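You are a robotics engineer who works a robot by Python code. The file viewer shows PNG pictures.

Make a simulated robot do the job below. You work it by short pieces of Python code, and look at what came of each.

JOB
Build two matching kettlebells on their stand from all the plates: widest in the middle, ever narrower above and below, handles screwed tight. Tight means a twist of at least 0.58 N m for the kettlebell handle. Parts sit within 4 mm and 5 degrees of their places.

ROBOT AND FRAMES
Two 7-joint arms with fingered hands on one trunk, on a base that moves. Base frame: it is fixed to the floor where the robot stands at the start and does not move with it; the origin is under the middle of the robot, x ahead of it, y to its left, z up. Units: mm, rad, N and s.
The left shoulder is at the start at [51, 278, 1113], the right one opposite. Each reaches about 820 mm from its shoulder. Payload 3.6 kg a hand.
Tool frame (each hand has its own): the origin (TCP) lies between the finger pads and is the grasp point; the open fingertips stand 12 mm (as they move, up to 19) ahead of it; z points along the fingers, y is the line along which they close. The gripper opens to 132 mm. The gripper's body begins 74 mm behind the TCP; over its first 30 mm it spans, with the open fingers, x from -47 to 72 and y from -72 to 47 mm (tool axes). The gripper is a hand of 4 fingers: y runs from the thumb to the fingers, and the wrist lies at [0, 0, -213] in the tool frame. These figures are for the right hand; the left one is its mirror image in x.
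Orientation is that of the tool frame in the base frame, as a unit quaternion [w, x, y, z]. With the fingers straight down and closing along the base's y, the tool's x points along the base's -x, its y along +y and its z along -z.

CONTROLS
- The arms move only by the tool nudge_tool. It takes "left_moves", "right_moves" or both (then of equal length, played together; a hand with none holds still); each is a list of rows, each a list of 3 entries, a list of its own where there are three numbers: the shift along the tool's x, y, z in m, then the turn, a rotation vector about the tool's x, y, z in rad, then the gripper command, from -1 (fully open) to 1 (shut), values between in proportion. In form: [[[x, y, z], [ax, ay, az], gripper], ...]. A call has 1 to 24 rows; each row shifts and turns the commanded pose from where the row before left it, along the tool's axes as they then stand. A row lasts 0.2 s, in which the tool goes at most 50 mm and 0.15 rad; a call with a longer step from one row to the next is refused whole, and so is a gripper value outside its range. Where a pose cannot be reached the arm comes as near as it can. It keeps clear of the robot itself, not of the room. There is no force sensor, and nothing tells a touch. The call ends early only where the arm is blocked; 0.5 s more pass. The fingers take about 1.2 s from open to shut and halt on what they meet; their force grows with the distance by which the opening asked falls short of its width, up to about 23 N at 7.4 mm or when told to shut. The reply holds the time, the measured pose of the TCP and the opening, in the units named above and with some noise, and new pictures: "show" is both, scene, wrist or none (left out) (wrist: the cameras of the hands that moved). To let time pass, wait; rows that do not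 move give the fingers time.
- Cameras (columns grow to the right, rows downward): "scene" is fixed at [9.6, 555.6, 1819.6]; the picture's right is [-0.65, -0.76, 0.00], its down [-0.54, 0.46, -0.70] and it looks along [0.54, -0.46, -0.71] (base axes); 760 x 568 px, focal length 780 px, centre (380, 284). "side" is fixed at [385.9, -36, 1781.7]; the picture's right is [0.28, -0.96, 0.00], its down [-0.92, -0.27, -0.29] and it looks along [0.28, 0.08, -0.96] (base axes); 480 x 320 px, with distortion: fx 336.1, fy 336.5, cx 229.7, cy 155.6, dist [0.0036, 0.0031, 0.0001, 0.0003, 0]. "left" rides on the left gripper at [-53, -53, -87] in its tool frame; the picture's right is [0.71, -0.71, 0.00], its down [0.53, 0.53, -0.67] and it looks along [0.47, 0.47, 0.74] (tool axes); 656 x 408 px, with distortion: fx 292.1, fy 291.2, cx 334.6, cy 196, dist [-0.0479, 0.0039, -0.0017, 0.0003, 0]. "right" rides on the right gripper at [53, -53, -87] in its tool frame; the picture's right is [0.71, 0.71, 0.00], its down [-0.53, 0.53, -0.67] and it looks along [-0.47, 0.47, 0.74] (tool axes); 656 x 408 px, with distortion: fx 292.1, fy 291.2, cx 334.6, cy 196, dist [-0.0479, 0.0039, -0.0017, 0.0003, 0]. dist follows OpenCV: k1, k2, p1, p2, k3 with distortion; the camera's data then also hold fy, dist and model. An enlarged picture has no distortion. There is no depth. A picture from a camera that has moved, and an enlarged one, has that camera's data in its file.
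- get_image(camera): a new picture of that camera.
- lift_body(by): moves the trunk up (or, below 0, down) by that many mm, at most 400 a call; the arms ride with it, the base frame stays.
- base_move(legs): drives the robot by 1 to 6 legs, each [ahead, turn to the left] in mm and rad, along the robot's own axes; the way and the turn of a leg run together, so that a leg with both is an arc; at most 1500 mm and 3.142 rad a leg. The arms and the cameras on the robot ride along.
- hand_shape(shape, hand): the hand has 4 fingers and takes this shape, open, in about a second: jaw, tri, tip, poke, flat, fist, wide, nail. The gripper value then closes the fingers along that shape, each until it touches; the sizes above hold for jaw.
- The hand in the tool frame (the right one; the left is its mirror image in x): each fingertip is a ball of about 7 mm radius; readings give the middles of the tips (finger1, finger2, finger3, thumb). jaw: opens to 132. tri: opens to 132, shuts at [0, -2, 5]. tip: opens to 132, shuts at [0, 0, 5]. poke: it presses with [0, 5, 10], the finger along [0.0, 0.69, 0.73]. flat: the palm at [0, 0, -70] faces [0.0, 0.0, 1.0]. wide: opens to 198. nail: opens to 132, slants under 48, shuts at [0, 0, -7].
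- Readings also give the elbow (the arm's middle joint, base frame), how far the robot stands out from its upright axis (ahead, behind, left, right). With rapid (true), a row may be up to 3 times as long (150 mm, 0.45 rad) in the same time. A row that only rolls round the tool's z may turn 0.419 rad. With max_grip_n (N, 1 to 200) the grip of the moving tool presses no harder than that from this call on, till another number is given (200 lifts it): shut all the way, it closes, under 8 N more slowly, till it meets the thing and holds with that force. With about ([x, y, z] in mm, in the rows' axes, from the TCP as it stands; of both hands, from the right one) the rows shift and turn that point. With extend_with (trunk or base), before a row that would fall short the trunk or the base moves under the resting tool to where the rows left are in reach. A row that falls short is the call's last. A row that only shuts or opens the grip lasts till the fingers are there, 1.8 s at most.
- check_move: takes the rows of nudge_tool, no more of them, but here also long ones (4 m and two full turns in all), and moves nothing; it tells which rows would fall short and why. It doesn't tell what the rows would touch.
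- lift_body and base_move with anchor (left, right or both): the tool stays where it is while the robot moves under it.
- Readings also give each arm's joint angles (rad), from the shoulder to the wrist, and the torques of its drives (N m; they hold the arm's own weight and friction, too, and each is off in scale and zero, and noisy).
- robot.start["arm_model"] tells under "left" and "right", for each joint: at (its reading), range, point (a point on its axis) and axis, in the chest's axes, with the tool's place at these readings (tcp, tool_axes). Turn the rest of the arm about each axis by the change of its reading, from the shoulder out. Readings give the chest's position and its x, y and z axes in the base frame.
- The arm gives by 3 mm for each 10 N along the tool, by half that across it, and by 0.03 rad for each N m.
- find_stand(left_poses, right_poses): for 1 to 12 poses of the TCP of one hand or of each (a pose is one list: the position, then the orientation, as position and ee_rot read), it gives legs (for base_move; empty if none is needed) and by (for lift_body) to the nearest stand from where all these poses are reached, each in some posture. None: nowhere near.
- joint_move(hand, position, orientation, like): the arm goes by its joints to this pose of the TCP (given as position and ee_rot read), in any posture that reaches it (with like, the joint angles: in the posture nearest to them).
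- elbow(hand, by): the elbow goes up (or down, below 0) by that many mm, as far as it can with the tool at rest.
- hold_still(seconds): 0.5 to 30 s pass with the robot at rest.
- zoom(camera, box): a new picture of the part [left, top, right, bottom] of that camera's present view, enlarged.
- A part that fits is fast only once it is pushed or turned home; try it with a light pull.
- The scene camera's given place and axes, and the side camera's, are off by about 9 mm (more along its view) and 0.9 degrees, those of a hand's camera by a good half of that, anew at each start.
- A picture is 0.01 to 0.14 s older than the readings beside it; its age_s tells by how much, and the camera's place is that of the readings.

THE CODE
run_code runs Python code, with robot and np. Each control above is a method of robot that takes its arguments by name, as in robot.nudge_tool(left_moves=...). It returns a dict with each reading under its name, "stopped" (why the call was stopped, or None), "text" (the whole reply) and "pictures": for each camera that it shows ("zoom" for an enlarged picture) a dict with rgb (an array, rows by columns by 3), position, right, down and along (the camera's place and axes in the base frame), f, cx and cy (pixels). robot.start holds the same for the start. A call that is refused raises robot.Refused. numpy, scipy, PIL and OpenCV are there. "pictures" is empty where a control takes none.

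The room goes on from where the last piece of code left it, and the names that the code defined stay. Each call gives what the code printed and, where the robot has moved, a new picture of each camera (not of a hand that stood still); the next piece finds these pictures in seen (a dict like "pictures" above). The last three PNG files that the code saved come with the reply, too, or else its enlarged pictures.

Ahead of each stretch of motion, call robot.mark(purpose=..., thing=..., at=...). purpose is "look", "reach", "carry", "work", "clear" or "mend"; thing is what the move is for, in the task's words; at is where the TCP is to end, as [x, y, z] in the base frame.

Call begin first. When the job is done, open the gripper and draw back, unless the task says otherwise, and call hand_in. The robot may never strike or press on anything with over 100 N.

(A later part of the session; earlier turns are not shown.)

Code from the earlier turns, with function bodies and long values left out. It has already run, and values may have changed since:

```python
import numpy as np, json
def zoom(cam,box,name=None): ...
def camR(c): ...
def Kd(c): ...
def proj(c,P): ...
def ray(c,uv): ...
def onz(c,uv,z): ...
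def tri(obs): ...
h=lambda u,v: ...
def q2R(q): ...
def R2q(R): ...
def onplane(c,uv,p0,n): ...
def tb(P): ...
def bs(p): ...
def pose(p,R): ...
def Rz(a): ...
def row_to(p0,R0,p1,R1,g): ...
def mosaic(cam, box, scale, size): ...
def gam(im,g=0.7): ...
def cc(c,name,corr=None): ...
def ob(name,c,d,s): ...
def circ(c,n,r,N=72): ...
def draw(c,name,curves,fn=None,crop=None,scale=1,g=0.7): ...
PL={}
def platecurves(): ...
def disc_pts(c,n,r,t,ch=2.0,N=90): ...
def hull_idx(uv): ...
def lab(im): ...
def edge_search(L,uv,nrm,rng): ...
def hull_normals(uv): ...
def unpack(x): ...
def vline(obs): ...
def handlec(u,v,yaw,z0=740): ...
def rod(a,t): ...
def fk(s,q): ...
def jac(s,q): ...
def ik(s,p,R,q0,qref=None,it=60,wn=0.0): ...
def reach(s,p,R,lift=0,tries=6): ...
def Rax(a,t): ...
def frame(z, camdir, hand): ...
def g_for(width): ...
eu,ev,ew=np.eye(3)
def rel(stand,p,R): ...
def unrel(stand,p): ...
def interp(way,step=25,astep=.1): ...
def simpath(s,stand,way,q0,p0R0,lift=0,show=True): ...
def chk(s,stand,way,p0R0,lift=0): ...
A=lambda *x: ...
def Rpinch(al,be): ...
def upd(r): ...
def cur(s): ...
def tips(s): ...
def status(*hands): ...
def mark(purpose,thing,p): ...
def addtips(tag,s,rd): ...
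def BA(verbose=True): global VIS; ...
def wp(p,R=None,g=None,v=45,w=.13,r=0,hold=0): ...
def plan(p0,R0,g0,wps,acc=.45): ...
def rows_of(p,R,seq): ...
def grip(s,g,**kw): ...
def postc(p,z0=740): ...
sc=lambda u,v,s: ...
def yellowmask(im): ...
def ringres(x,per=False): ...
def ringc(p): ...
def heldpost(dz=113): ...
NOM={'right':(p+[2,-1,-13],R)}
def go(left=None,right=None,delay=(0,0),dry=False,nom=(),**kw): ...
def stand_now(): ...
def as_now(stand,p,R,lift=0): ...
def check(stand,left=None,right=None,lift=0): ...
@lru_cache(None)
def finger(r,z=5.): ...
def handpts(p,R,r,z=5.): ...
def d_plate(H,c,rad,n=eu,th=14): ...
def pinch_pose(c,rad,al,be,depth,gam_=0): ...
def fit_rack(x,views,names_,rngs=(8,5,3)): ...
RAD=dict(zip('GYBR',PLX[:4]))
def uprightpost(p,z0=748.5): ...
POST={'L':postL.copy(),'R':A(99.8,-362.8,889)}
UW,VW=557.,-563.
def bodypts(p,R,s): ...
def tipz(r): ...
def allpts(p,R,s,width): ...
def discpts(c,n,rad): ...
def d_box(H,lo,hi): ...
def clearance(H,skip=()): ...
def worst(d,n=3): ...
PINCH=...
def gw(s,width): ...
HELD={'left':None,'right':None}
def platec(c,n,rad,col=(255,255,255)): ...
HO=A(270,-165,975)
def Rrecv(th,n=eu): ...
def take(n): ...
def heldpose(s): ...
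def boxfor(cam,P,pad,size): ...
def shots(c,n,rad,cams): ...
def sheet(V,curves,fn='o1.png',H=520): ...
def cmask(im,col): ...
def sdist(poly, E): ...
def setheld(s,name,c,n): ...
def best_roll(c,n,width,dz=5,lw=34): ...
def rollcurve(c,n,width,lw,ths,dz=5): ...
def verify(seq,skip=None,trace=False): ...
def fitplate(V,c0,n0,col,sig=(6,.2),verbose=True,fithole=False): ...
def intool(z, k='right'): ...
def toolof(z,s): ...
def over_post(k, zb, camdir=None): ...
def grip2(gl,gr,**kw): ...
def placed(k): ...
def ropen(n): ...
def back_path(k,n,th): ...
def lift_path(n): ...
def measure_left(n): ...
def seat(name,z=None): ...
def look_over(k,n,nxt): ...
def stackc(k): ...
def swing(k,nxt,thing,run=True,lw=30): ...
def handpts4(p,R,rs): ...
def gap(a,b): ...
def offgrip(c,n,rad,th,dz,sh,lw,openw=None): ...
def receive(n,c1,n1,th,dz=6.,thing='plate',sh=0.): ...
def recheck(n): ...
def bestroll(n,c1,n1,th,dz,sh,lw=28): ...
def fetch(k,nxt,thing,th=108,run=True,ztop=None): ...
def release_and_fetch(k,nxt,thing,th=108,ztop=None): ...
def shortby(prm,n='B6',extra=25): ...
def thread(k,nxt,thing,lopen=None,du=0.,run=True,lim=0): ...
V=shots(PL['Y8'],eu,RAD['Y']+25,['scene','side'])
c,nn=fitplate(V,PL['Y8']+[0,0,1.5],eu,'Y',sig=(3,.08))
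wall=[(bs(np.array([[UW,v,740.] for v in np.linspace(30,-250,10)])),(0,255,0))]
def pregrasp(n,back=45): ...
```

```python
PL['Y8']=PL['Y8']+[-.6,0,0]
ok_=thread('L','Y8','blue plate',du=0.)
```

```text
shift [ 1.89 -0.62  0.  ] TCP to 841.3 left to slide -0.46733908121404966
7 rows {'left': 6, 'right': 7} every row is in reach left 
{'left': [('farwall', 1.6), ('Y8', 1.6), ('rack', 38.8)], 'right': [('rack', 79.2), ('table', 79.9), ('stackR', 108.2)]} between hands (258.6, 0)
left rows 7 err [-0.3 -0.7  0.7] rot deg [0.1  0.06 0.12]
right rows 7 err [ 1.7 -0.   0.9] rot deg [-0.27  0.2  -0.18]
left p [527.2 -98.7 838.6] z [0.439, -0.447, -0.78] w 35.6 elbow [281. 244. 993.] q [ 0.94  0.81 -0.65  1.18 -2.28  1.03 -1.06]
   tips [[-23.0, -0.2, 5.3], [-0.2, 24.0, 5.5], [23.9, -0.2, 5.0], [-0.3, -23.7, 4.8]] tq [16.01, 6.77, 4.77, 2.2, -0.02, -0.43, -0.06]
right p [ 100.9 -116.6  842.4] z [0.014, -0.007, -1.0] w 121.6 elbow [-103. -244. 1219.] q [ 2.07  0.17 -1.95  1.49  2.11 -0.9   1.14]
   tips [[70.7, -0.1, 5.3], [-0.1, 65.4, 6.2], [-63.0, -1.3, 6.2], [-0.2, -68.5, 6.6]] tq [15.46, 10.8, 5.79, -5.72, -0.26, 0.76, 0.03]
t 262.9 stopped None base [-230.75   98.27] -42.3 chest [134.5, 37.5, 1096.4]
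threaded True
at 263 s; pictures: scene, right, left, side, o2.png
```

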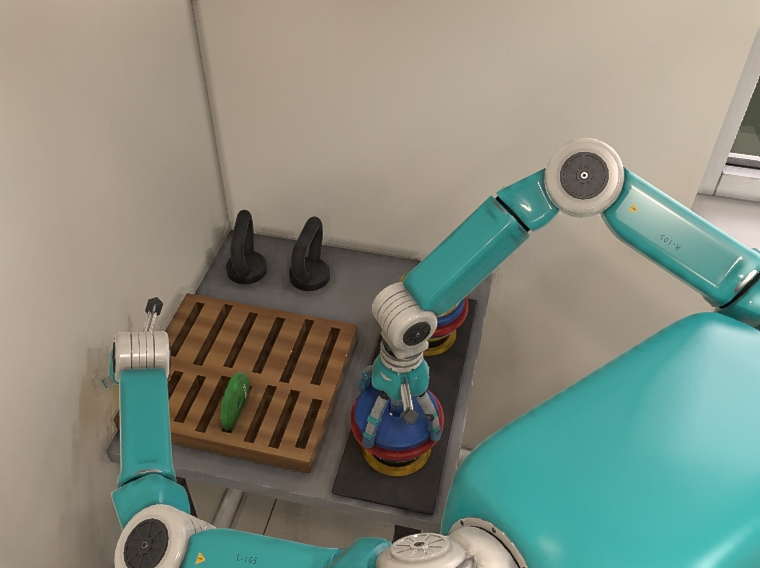

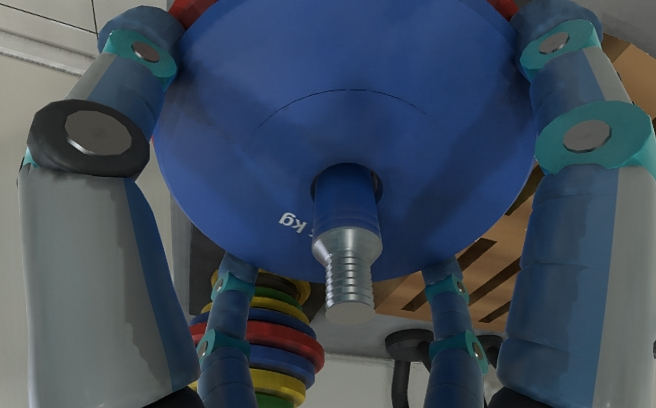

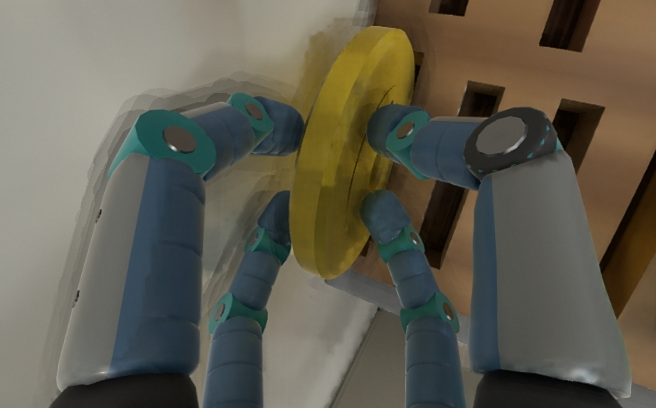

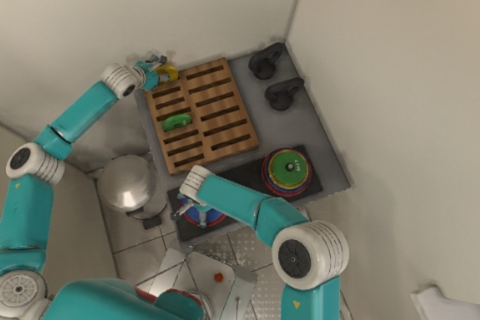

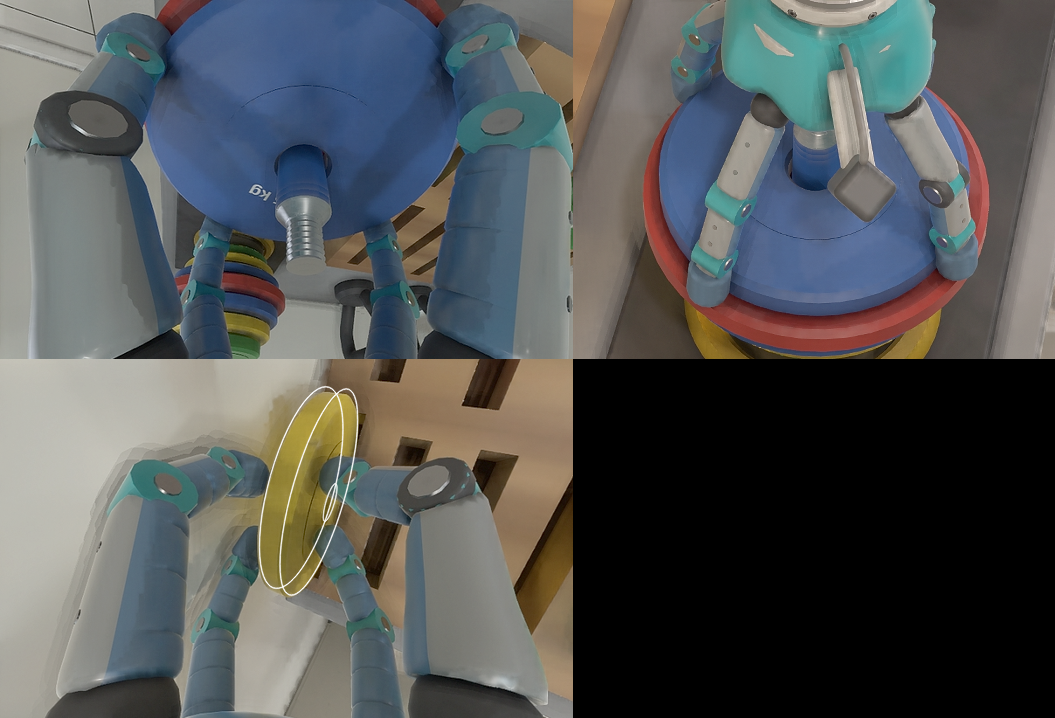

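```python
mark('clear','blue plate',[POST['L'][0],POST['L'][1],960])
grip2(1,ropen('B6'));placed('L');take('Y8');status()
V=shots(PL['Y8'],eu,RAD['Y']+10,['left','side','scene']);c,nn=fitplate(V,PL['Y8'],eu,'Y',sig=(4,.12));sheet(V,platec(c,nn,RAD['Y']),H=400)
tp=tips('left')-c;print('left tips along normal',tp@nn,'from rim',RAD['Y']-np.linalg.norm(tp-np.outer(tp@nn,nn),axis=1))
```

```text
left p [525.3 -98.7 837.1] z [0.426, -0.452, -0.784] w 26.6 elbow [283. 244. 992.] q [ 0.94  0.81 -0.65  1.18 -2.25  1.03 -1.08]
   tips [[-18.0, 0.0, 3.4], [-0.7, 17.3, 4.5], [19.6, 0.1, 5.2], [-0.3, -16.2, 2.5]] tq [16.11, 9.12, 5.32, 0.56, -1.24, -0.86, -0.1]
right p [  99.9 -116.8  844.4] z [0.022, -0.005, -1.0] w 141.9 elbow [-102. -245. 1224.] q [ 2.08  0.17 -1.95  1.49  2.11 -0.9   1.14]
   tips [[78.3, 0.5, 2.7], [0.0, 77.2, 0.8], [-78.1, -0.1, 2.9], [0.0, -78.2, 1.8]] tq [11.55, 7.98, 2.65, -3.08, -0.09, 0.14, 0.03]
t 265.3 stopped None base [-230.75   98.27] -42.3 chest [132.1, 39.0, 1095.6]
fit [ 528.5 -106.4  800.8] [0.999, 0.017, 0.042] shift [-1.2  0.9 -0.2] [] {'left': (301, 629, 0), 'side': (43, 239, 0), 'scene': (0, 58, 0)}
left tips along normal [ 11.65  11.88 -12.34 -10.83] from rim [11.51 19.64 30.38 18.84]
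at 265 s; pictures: scene, right, left, side, o1.png
```

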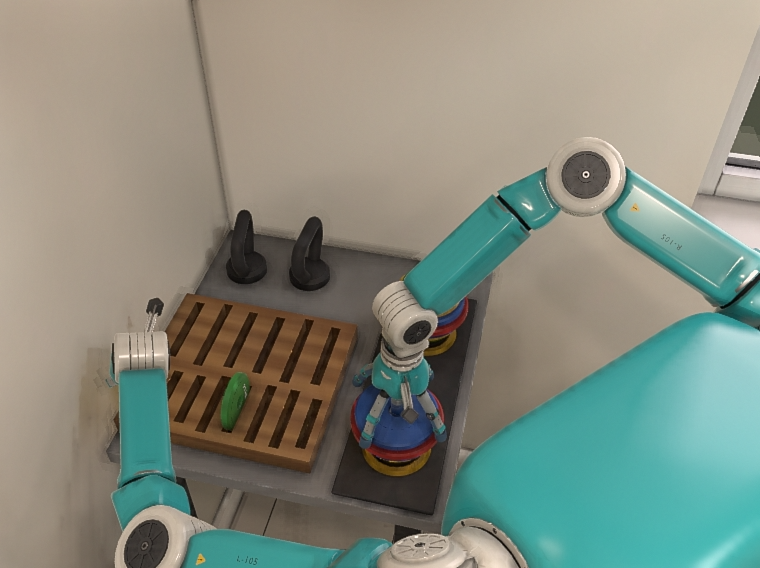

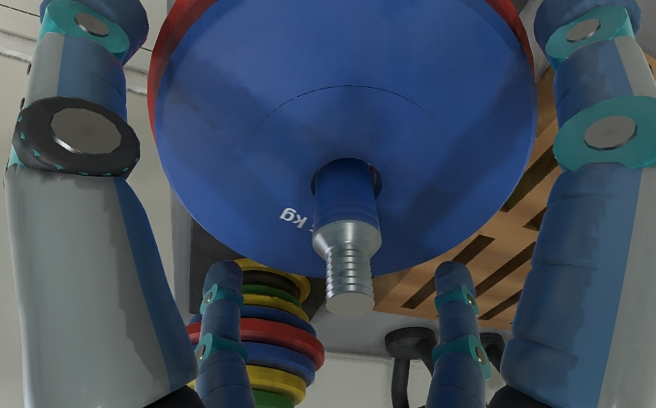

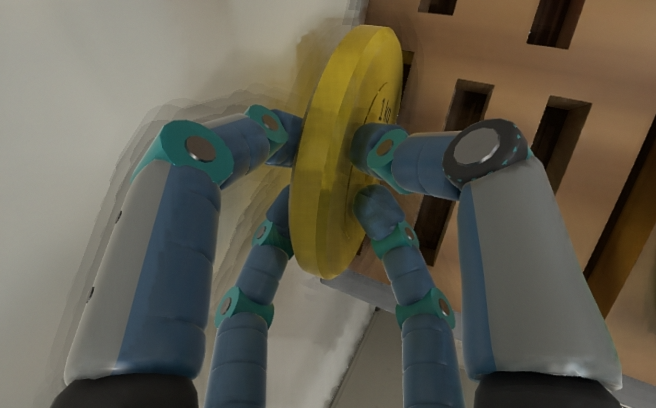

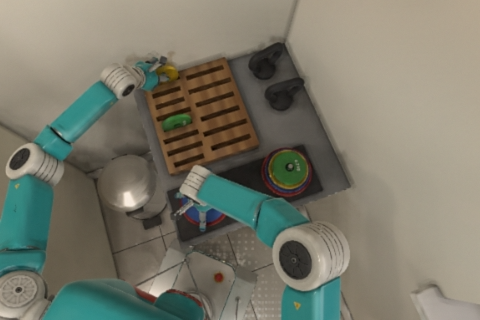

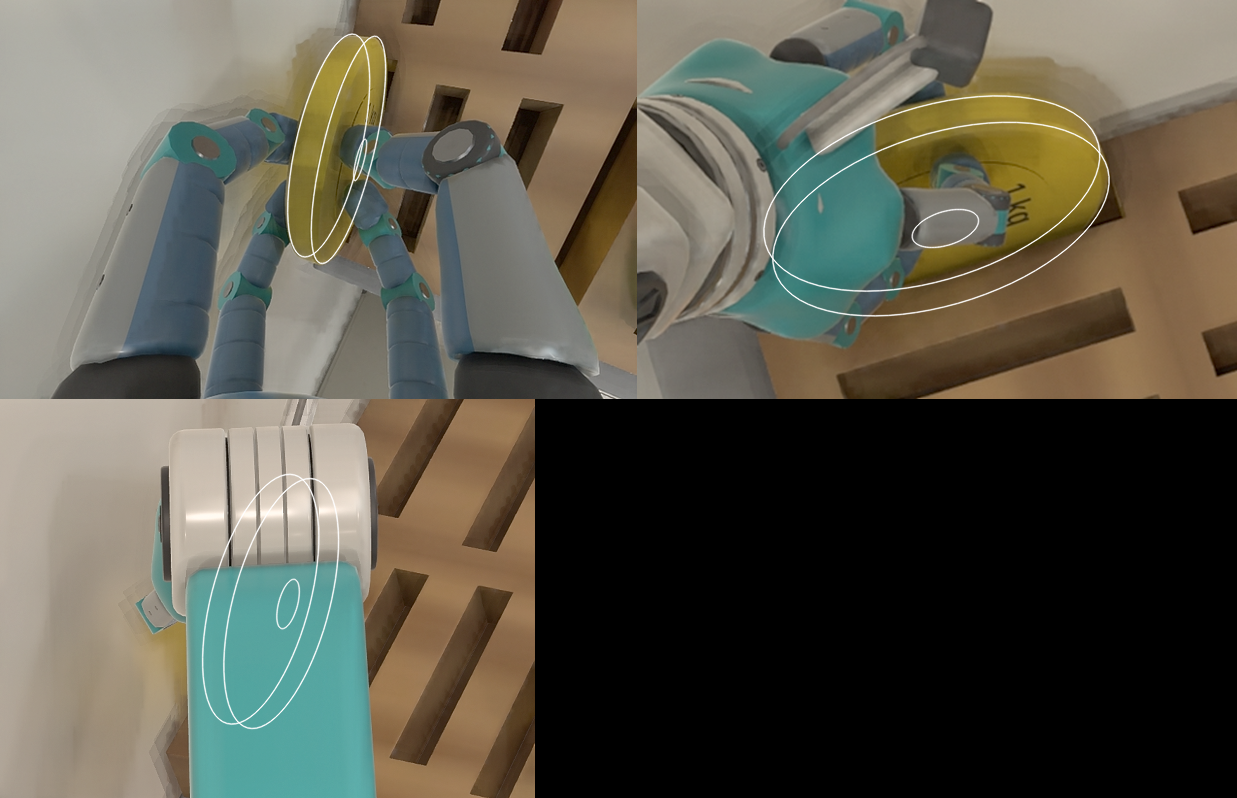

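```python
p,R=cur('left');tc=p+R[:,2]*4;axl=np.cross([0,-.5,-.866],eu);Q=Rax(axl,np.radians(18))
setheld('left','Y8',tc+Q@(c-tc),Q@nn);print('expected',heldpose('left'))
Rf=Rpinch(30,6);pH=HO+[0,0,6]-Rf@HELD['left'][1];pn,Rn=NOM['left'];print(pn,p)
wl=[wp(p+[-5,0,14],R,v=7,r=3),wp(p+[-16,0,37],R,v=11,r=5),wp(p+[-62,-4,100],Rpinch(30,19),r=30,v=26),wp(pH,Rf,v=34)]
pr,Rr=cur('right');wr=[wp([pr[0],pr[1],960],Rr,r=25),wp(HO-eu*68,Rrecv(109),ropen('Y8'))]
seq=go(left=wl,right=wr,dry=True);ok=verify(seq,{'left':['rack','table'],'right':['stackL']},trace=True)
```

```text
expected (array([ 538.2 , -105.44,  802.58]), array([0.94, 0.17, 0.31]))
[527.51 -98.03 837.91] [525.32 -98.72 837.1 ]
17 rows {'left': 16, 'right': 17} every row is in reach left 
{'left': [('farwall', -4.8), ('G4', 49.2), ('stackL', 139.1)], 'right': [('postL', 22.3), ('rack', 80.7), ('table', 88.3)]} between hands [263.7, 258.6, 253.9, 241.4, 237.6, 230.0, 223.2, 209.4, 188.5, 161.2, 135.1, 107.7, 80.5, 53.7, 34.6, 27.0, 25.7]
at 265 s; pictures: scene, side
```

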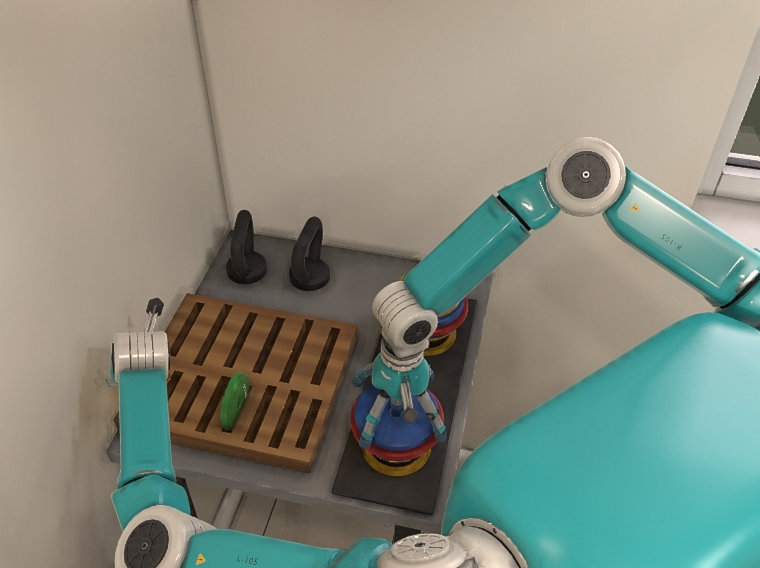

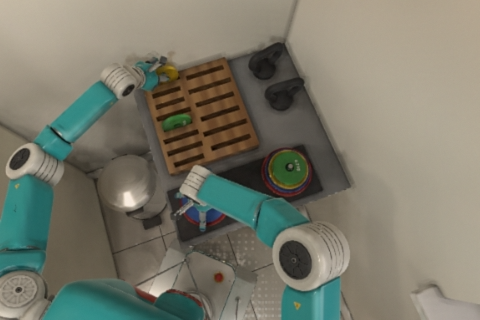

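```python
mark('carry','yellow plate',pH)
go(left=wl,right=wr);status();c1,n1,th=measure_left('Y8')
```

```text
left rows 17 err [ 0.4 -0.5 -3.5] rot deg [-0.12 -0.59  0.54]
right rows 17 err [ 2.  -0.5  0.4] rot deg [-0.32  0.05  0.03]
left p [ 269.2 -157.5 1014.1] z [0.118, -0.498, -0.859] w 25.0 elbow [ 290.  192. 1047.] q [ 1.17  0.73 -0.55  1.81 -1.99  1.67 -0.54]
   tips [[-14.6, 0.2, 4.0], [-0.2, 14.5, 2.7], [16.7, 0.4, 5.0], [-0.2, -14.4, 3.4]] tq [19.96, 5.31, 8.37, 2.01, -0.51, -1.45, -0.11]
right p [ 204.  -165.5  975.4] z [1.0, 0.001, -0.001] w 126.6 elbow [-164. -366. 1121.] q [ 1.61  0.47 -1.78  1.91 -0.41 -1.11  2.58]
   tips [[69.6, 0.0, 5.8], [-0.3, 69.8, 5.3], [-70.7, -0.1, 5.4], [-0.2, -70.2, 5.5]] tq [13.14, 4.66, 4.47, -0.6, -0.52, -0.15, 0.09]
t 269.2 stopped None base [-230.75   98.27] -42.3 chest [134.1, 38.2, 1099.0]
fit [ 270.  -165.2  975. ] [1.0, 0.014, -0.012] shift [-0.9  0.4  2.4] [] {'left': (229, 509, 0), 'right': (337, 520, 95), 'scene': (127, 218, 0), 'side': (105, 243, 0)}
left tips along normal [  9.56   9.63 -11.81 -10.87] from rim [13.69 19.36 24.42 15.35]
roll 108 0.7
at 269 s; pictures: scene, right, left, side, o1.png
```

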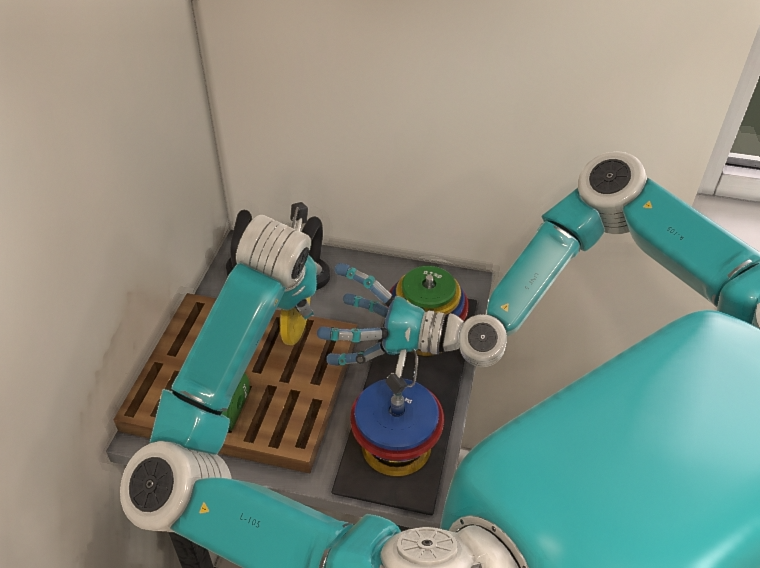

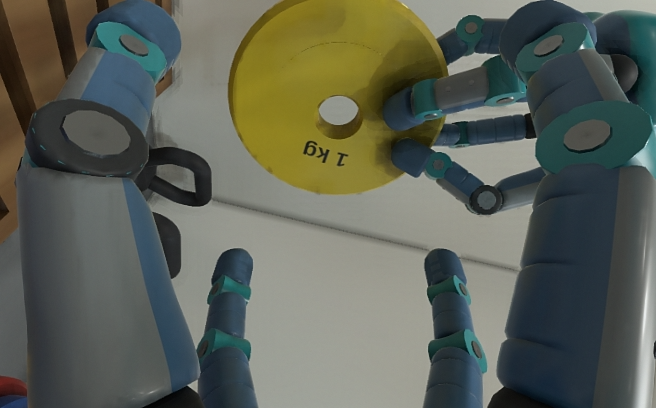

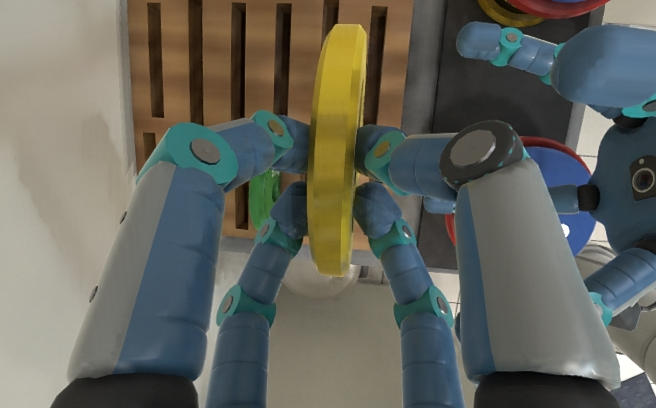

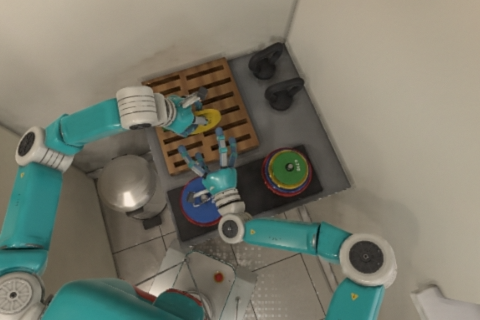

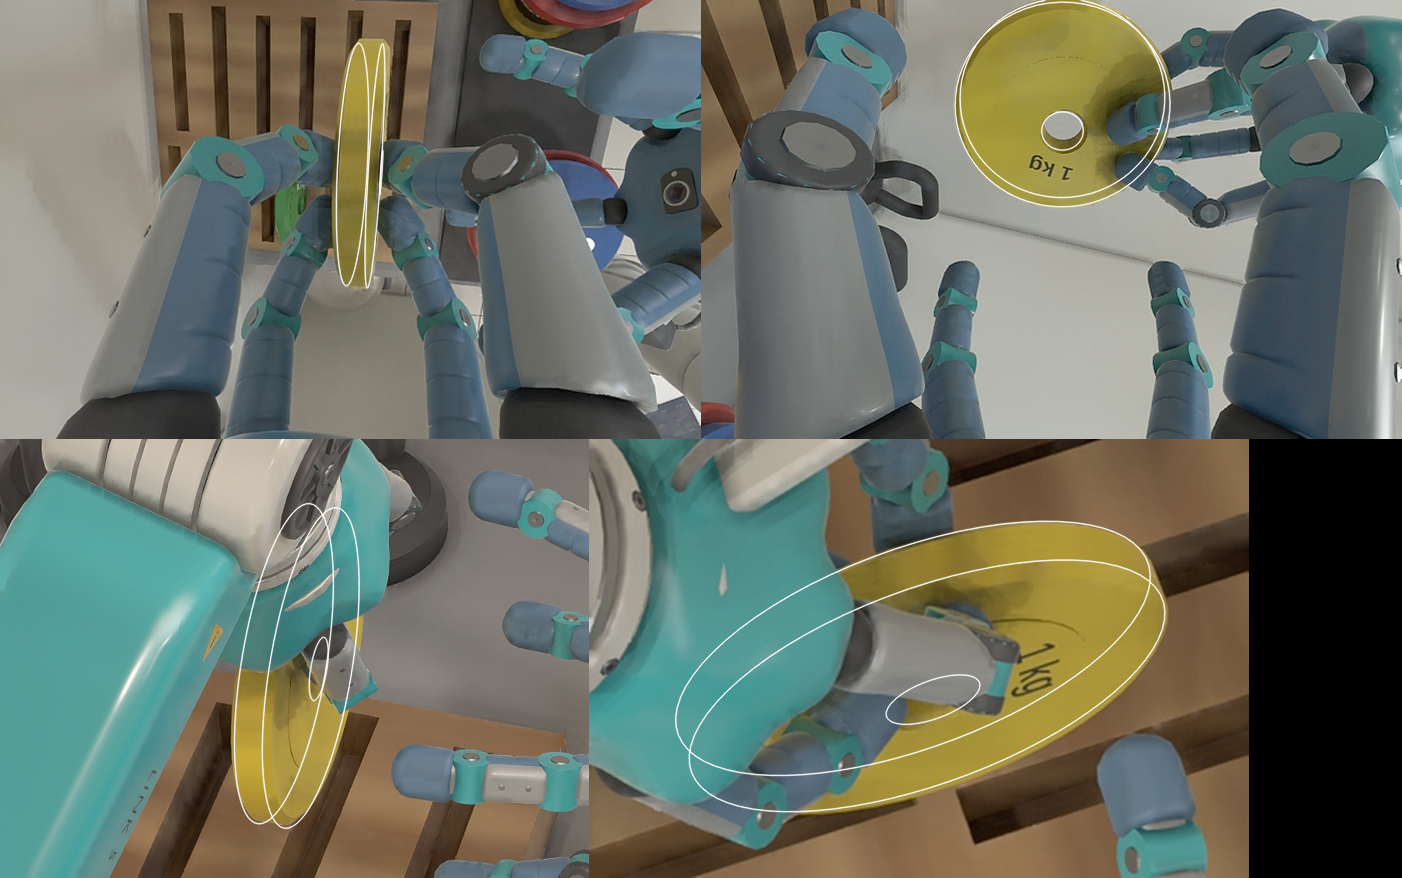

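```python
t_=bestroll('Y8',c1,n1,th,5.5,0.5,29)
r_=receive('Y8',c1,n1,t_,dz=5.5,thing='yellow plate',sh=.5)
```

```text
roll 108.0 gap 1.2
6 rows {'right': 6} every row is in reach right 
{'right': [('postL', 46.7), ('stackL', 72.3), ('G4', 112.9)]} between hands (5.6, 4)
right rows 6 err [0.1 0.4 0.8] rot deg [0.58 0.02 0.17]
before closing: plate in hand [0.3 1.  5.6] [-0.1 -0.3] meant [0.4 0.3 5.5]
left p [ 269.1 -159.3 1014.3] z [0.119, -0.499, -0.858] w 24.4 elbow [ 285.  190. 1047.] q [ 1.18  0.74 -0.55  1.8  -1.99  1.67 -0.54]
   tips [[-14.3, 0.4, 4.1], [-0.2, 14.5, 2.7], [17.3, 0.3, 4.6], [-0.2, -14.4, 3.4]] tq [20.17, 4.61, 8.21, 1.83, -0.54, -1.4, -0.05]
right p [ 264.8 -165.4  975. ] z [1.0, 0.017, -0.013] w 105.0 elbow [-146. -349. 1098.] q [ 1.57  0.37 -1.69  1.64 -0.39 -0.9   2.58]
   tips [[59.9, 0.1, 5.3], [0.3, 59.7, 5.8], [-57.8, 0.2, 5.5], [0.2, -58.1, 6.3]] tq [13.86, 4.92, 5.04, -0.78, -0.51, -0.24, 0.17]
t 273.6 stopped None base [-230.75   98.27] -42.3 chest [133.8, 37.9, 1098.6]
in hand [0.7 1.3 5.7] tilt deg [-0.2 -0.3] tips middle [1.1 0.8] tips z [5.3 5.8 5.5 6.3] tips r 58.9
at 274 s; pictures: scene, right, side, o1.png
```

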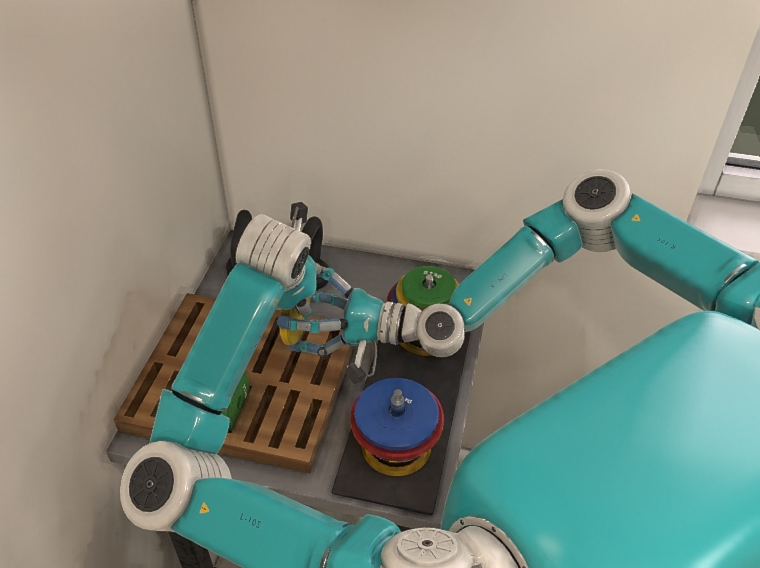

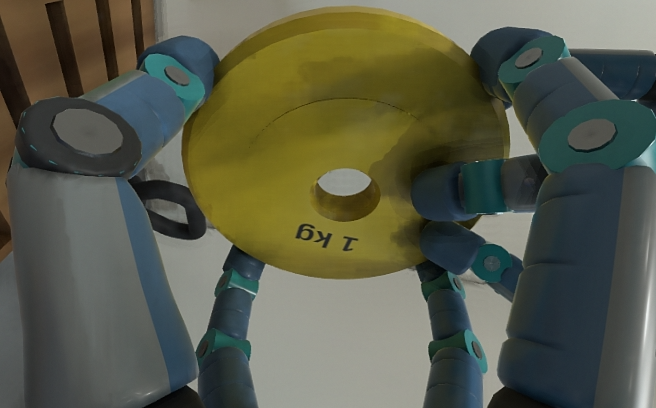

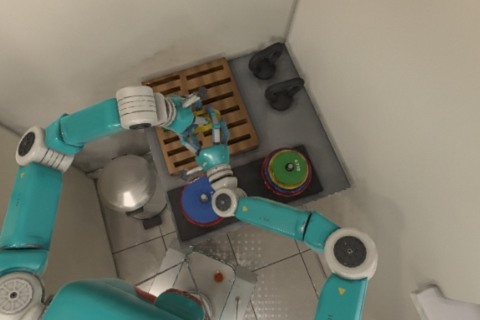

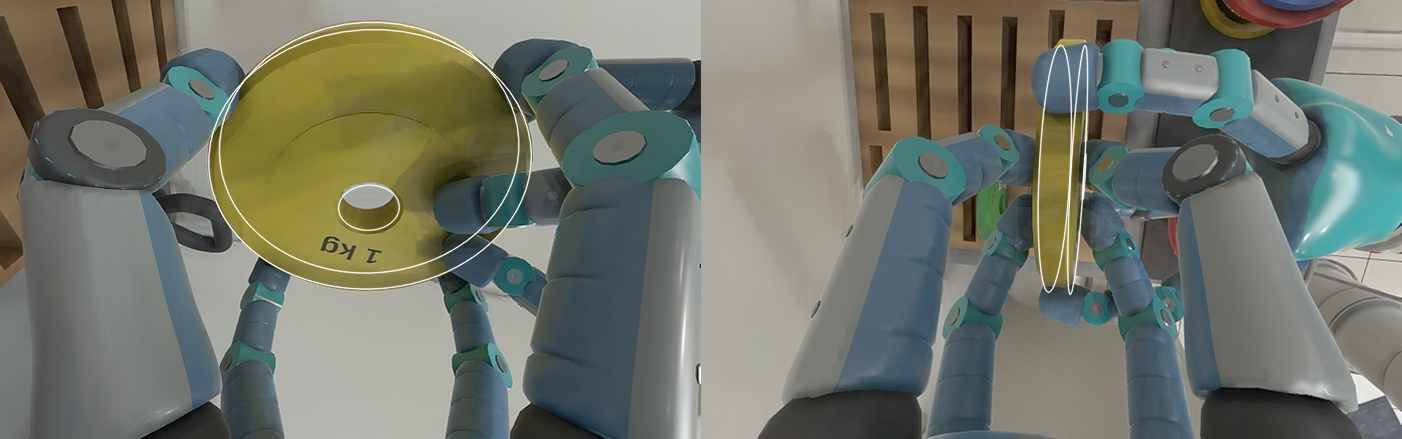

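```python
PINCH['G4']=(30,0,17.5,20)
swing('L','G4','yellow plate',lw=29)
if HELD['left'] is None:
    d=recheck('G4');V=shots(PL['G4'],eu,RAD['G']+10,['left','side','scene']);c,nn=fitplate(V,PL['G4'],eu,'G',sig=(4,.08));sheet(V,platec(PL['G4'],eu,RAD['G']),'o2.png',H=360)
```

```text
22 rows {'left': 22, 'right': 22} every row is in reach left 
{'left': [('G4', 23.5), ('rack', 68.6), ('table', 93.1)], 'right': [('postL', 20.6), ('stackL', 57.5), ('G4', 119.9)]} between hands [0.1, 0.1, 0.1, 0.0, 6.2, 22.9, 40.3, 44.3, 43.3, 43.3, 44.3, 47.3, 51.1, 53.3, 61.0, 75.1, 93.1, 117.6, 142.6, 161.2, 169.2, 169.5]
at the next pinch [('G4', 3.3), ('rack', 29.6), ('table', 54.1)]
left rows 22 err [-0.4  1.1  1.5] rot deg [ 0.09 -0.2  -0.19]
right rows 22 err [-0.7  0.5 -3.5] rot deg [-0.05 -0.02 -0.18]
left p [365.4 -69.9 863.1] z [0.001, -0.499, -0.867] w 35.3 elbow [283. 308. 993.] q [ 0.8   0.97 -0.56  1.66 -1.84  1.29 -0.99]
   tips [[-23.5, 0.5, 4.8], [-0.2, 24.3, 4.6], [24.7, -0.1, 5.5], [0.1, -24.7, 4.5]] tq [12.75, 7.12, 5.42, 1.89, 0.1, -0.33, -0.04]
right p [  97.4 -112.   908.2] z [0.006, -0.0, -1.0] w 104.7 elbow [-120. -256. 1257.] q [ 2.15  0.25 -1.85  1.52  2.17 -1.03  1.12]
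   tips [[59.9, 0.1, 5.3], [-0.2, 59.1, 6.4], [-57.8, 0.2, 5.5], [0.2, -58.1, 6.3]] tq [15.17, 10.97, 5.3, -4.67, -0.08, 0.3, 0.1]
t 278.9 stopped None base [-230.75   98.27] -42.3 chest [133.3, 38.6, 1095.5]
in hand [0.8 1.  5.9] tilt deg [ 0.3 -0.2] tips middle [1.1 0.5] tips z [5.3 6.4 5.5 6.3] tips r 58.7
plate [  98.63 -111.7   902.33] [ 0.01  0.01 -1.  ]
G4 offset [-0.3  0.5  1.2] normal [ 1.   -0.01 -0.  ] cam-read [ 2.2 -0.3  1. ]
fit [ 368.8 -105.7  792.1] [0.998, -0.007, 0.06] shift [3.  0.3 1.4] [] {'left': (291, 358, 0), 'side': (95, 356, 0), 'scene': (28, 339, 0)}
at 279 s; pictures: scene, right, left, side, o1.png, o2.png
```

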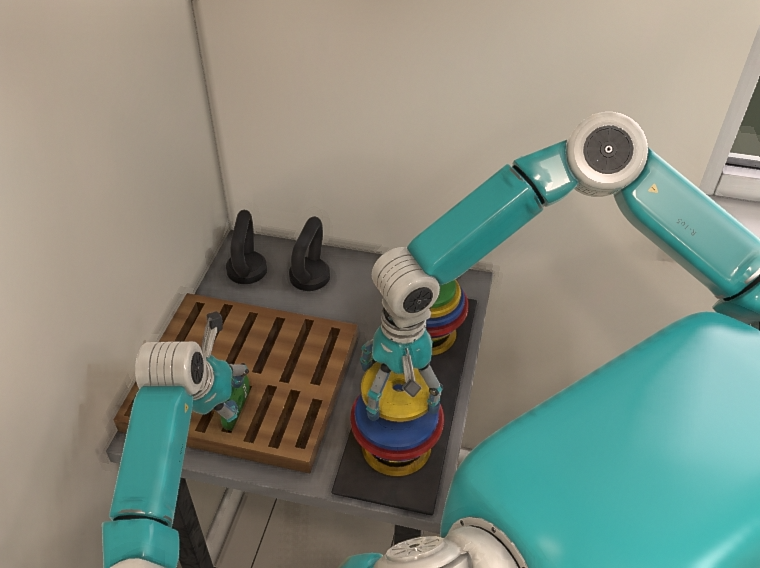

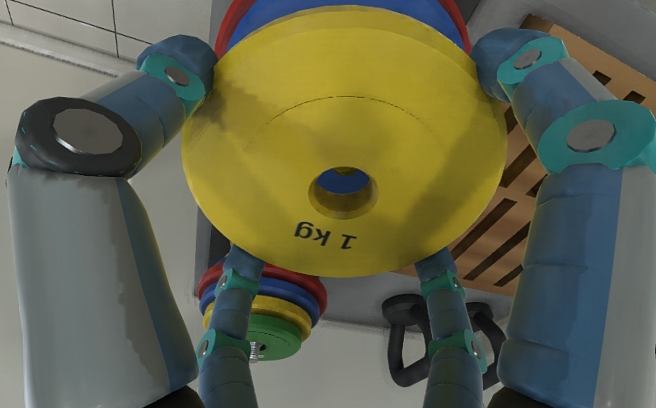

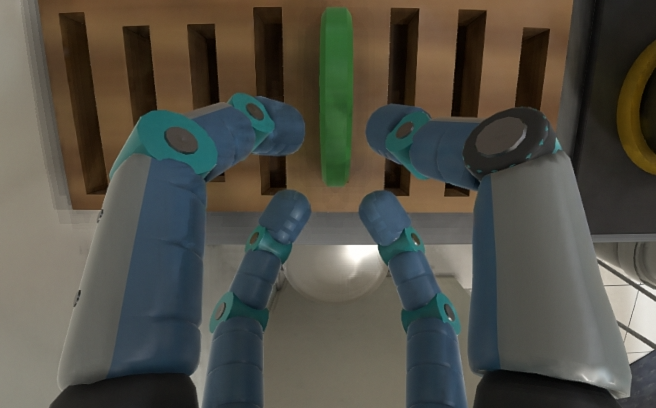

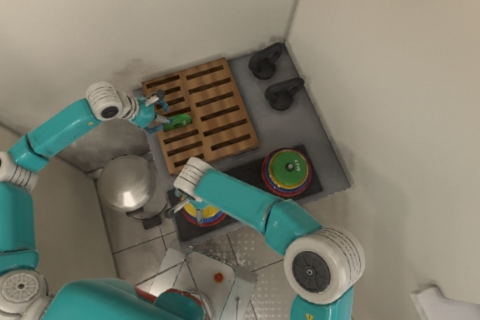

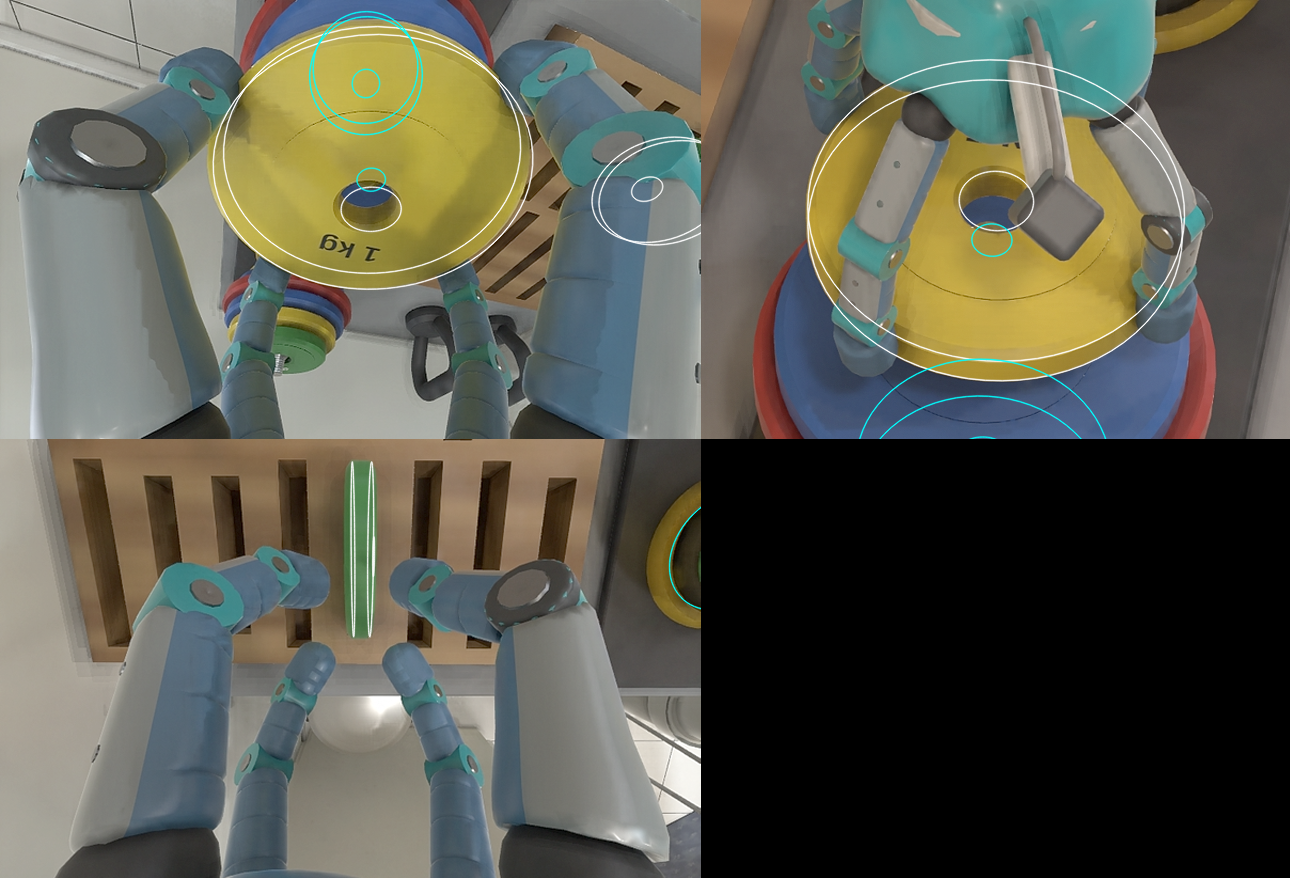

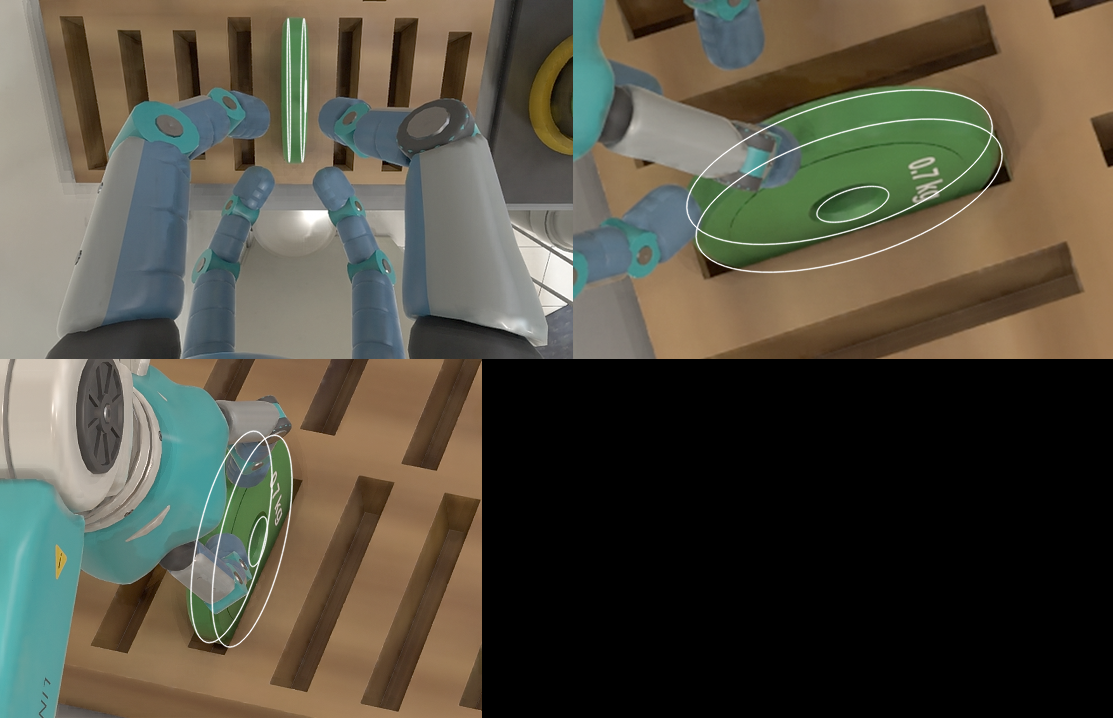

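```python
ok_=thread('L','G4','yellow plate',du=.3)
```

```text
shift [ 1.71 -1.14  0.  ] TCP to 856.3230332320029 left to slide -0.5
6 rows {'left': 6, 'right': 6} every row is in reach left 
{'left': [('G4', 3.0), ('rack', 29.6), ('table', 54.1)], 'right': [('rack', 94.5), ('table', 94.8), ('stackR', 120.7)]} between hands (162.6, 5)
left rows 6 err [-0.6  0.3 -1.4] rot deg [ 0.09 -0.2  -0.19]
right rows 6 err [-0.   0.2  2.1] rot deg [0.53 0.19 0.15]
left p [365.5 -93.2 821.2] z [0.001, -0.499, -0.867] w 35.3 elbow [276. 289. 975.] q [ 0.8   0.88 -0.62  1.56 -1.9   1.22 -1.02]
   tips [[-23.5, 0.5, 4.8], [-0.2, 24.3, 4.6], [24.7, -0.1, 5.5], [0.1, -24.7, 4.5]] tq [13.84, 6.67, 5.28, 2.11, 0.17, -0.34, -0.07]
right p [  99.  -113.   858.3] z [-0.003, 0.003, -1.0] w 104.2 elbow [-106. -252. 1225.] q [ 2.07  0.18 -1.91  1.48  2.13 -0.96  1.12]
   tips [[59.9, 0.1, 5.3], [-0.2, 59.1, 6.4], [-57.8, 0.2, 5.5], [0.2, -58.1, 6.3]] tq [15.06, 9.04, 3.79, -3.52, -0.29, -0.01, 0.1]
t 281.3 stopped None base [-230.75   98.27] -42.3 chest [133.7, 37.2, 1098.7]
threaded True
at 281 s; pictures: scene, right, left, side, o2.png
```

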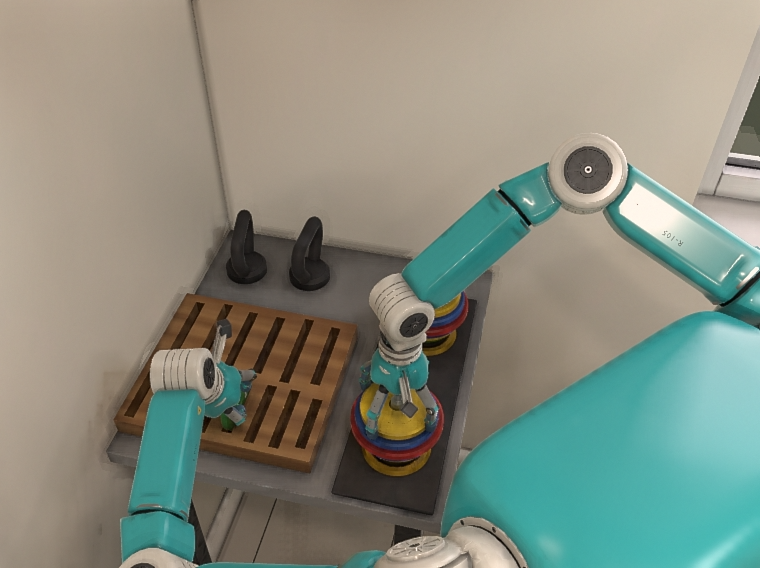

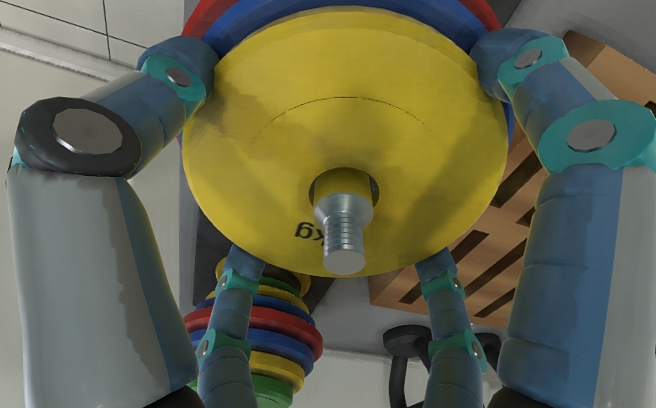

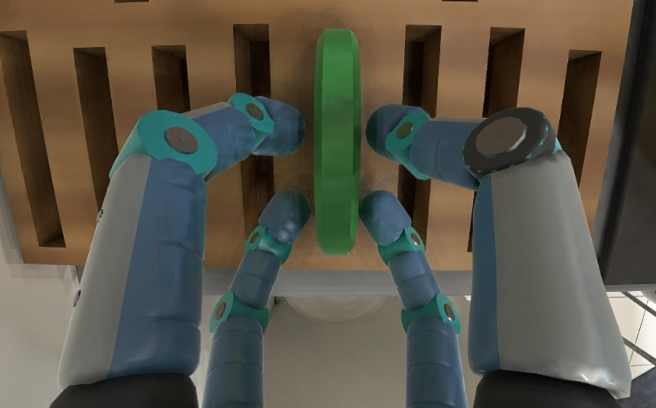

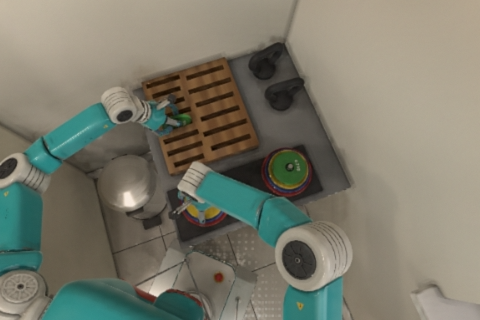

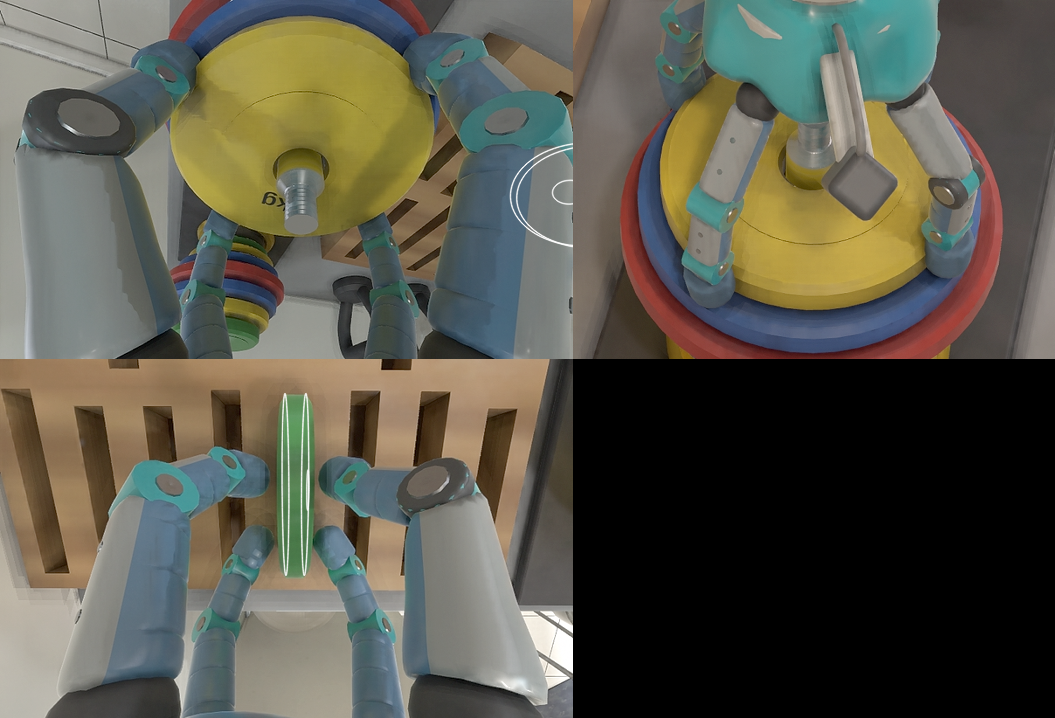

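```python
c1,n1,th=release_and_fetch('L','G4',('yellow plate','green plate'),th=114,ztop=950)
t_=bestroll('G4',c1,n1,th,6,2,28)
```

```text
left tips [[-15.1, 0.3, 4.9], [0.3, 16.1, 4.0], [16.2, 0.4, 3.8], [0.3, -16.7, 3.8]]
17 rows {'left': 11, 'right': 17} every row is in reach left 
{'left': [('stackL', 141.4), ('farwall', 143.9), ('postL', 166.9)], 'right': [('postL', 23.6), ('rack', 94.0), ('table', 103.1)]} between hands (29.1, 16)
left rows 17 err [1.3 0.9 2.5] rot deg [-0.11  0.44  0.12]
right rows 17 err [-1.3  0.2 -1.9] rot deg [ 0.11 -0.01 -0.27]
left p [ 270.9 -151.4 1013.5] z [-0.004, -0.5, -0.866] w 21.4 elbow [ 295.  205. 1057.] q [ 1.2   0.82 -0.59  1.75 -1.8   1.58 -0.6 ]
   tips [[-15.1, 0.3, 4.9], [0.3, 16.1, 4.0], [16.2, 0.4, 3.8], [0.3, -16.7, 3.8]] tq [18.65, 4.87, 7.58, 1.23, -0.12, -1.2, -0.07]
right p [ 200.7 -164.8  973.1] z [1.0, -0.005, 0.0] w 106.6 elbow [-151. -358. 1140.] q [ 1.71  0.45 -1.88  1.92 -0.38 -1.17  2.6 ]
   tips [[60.9, -0.3, 4.9], [-0.3, 61.2, 4.6], [-61.0, 0.1, 5.1], [-0.4, -61.0, 4.8]] tq [12.21, 4.64, 4.41, -0.54, -0.59, -0.27, 0.07]
t 287.4 stopped None base [-230.75   98.27] -42.3 chest [134.7, 38.1, 1094.4]
fit [ 270.2 -163.3  982.1] [1.0, -0.011, 0.002] shift [-0.8  0.9  3.6] [] {'left': (342, 469, 0), 'right': (319, 529, 94), 'scene': (77, 202, 0), 'side': (145, 298, 0)}
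left tips along normal [ 11.68  11.66 -10.69 -11.22] from rim [14.51 17.02 16.85 12.83]
roll 114 -0.8
roll 114.0 gap 0.6
at 287 s; pictures: scene, right, left, side, o1.png
```

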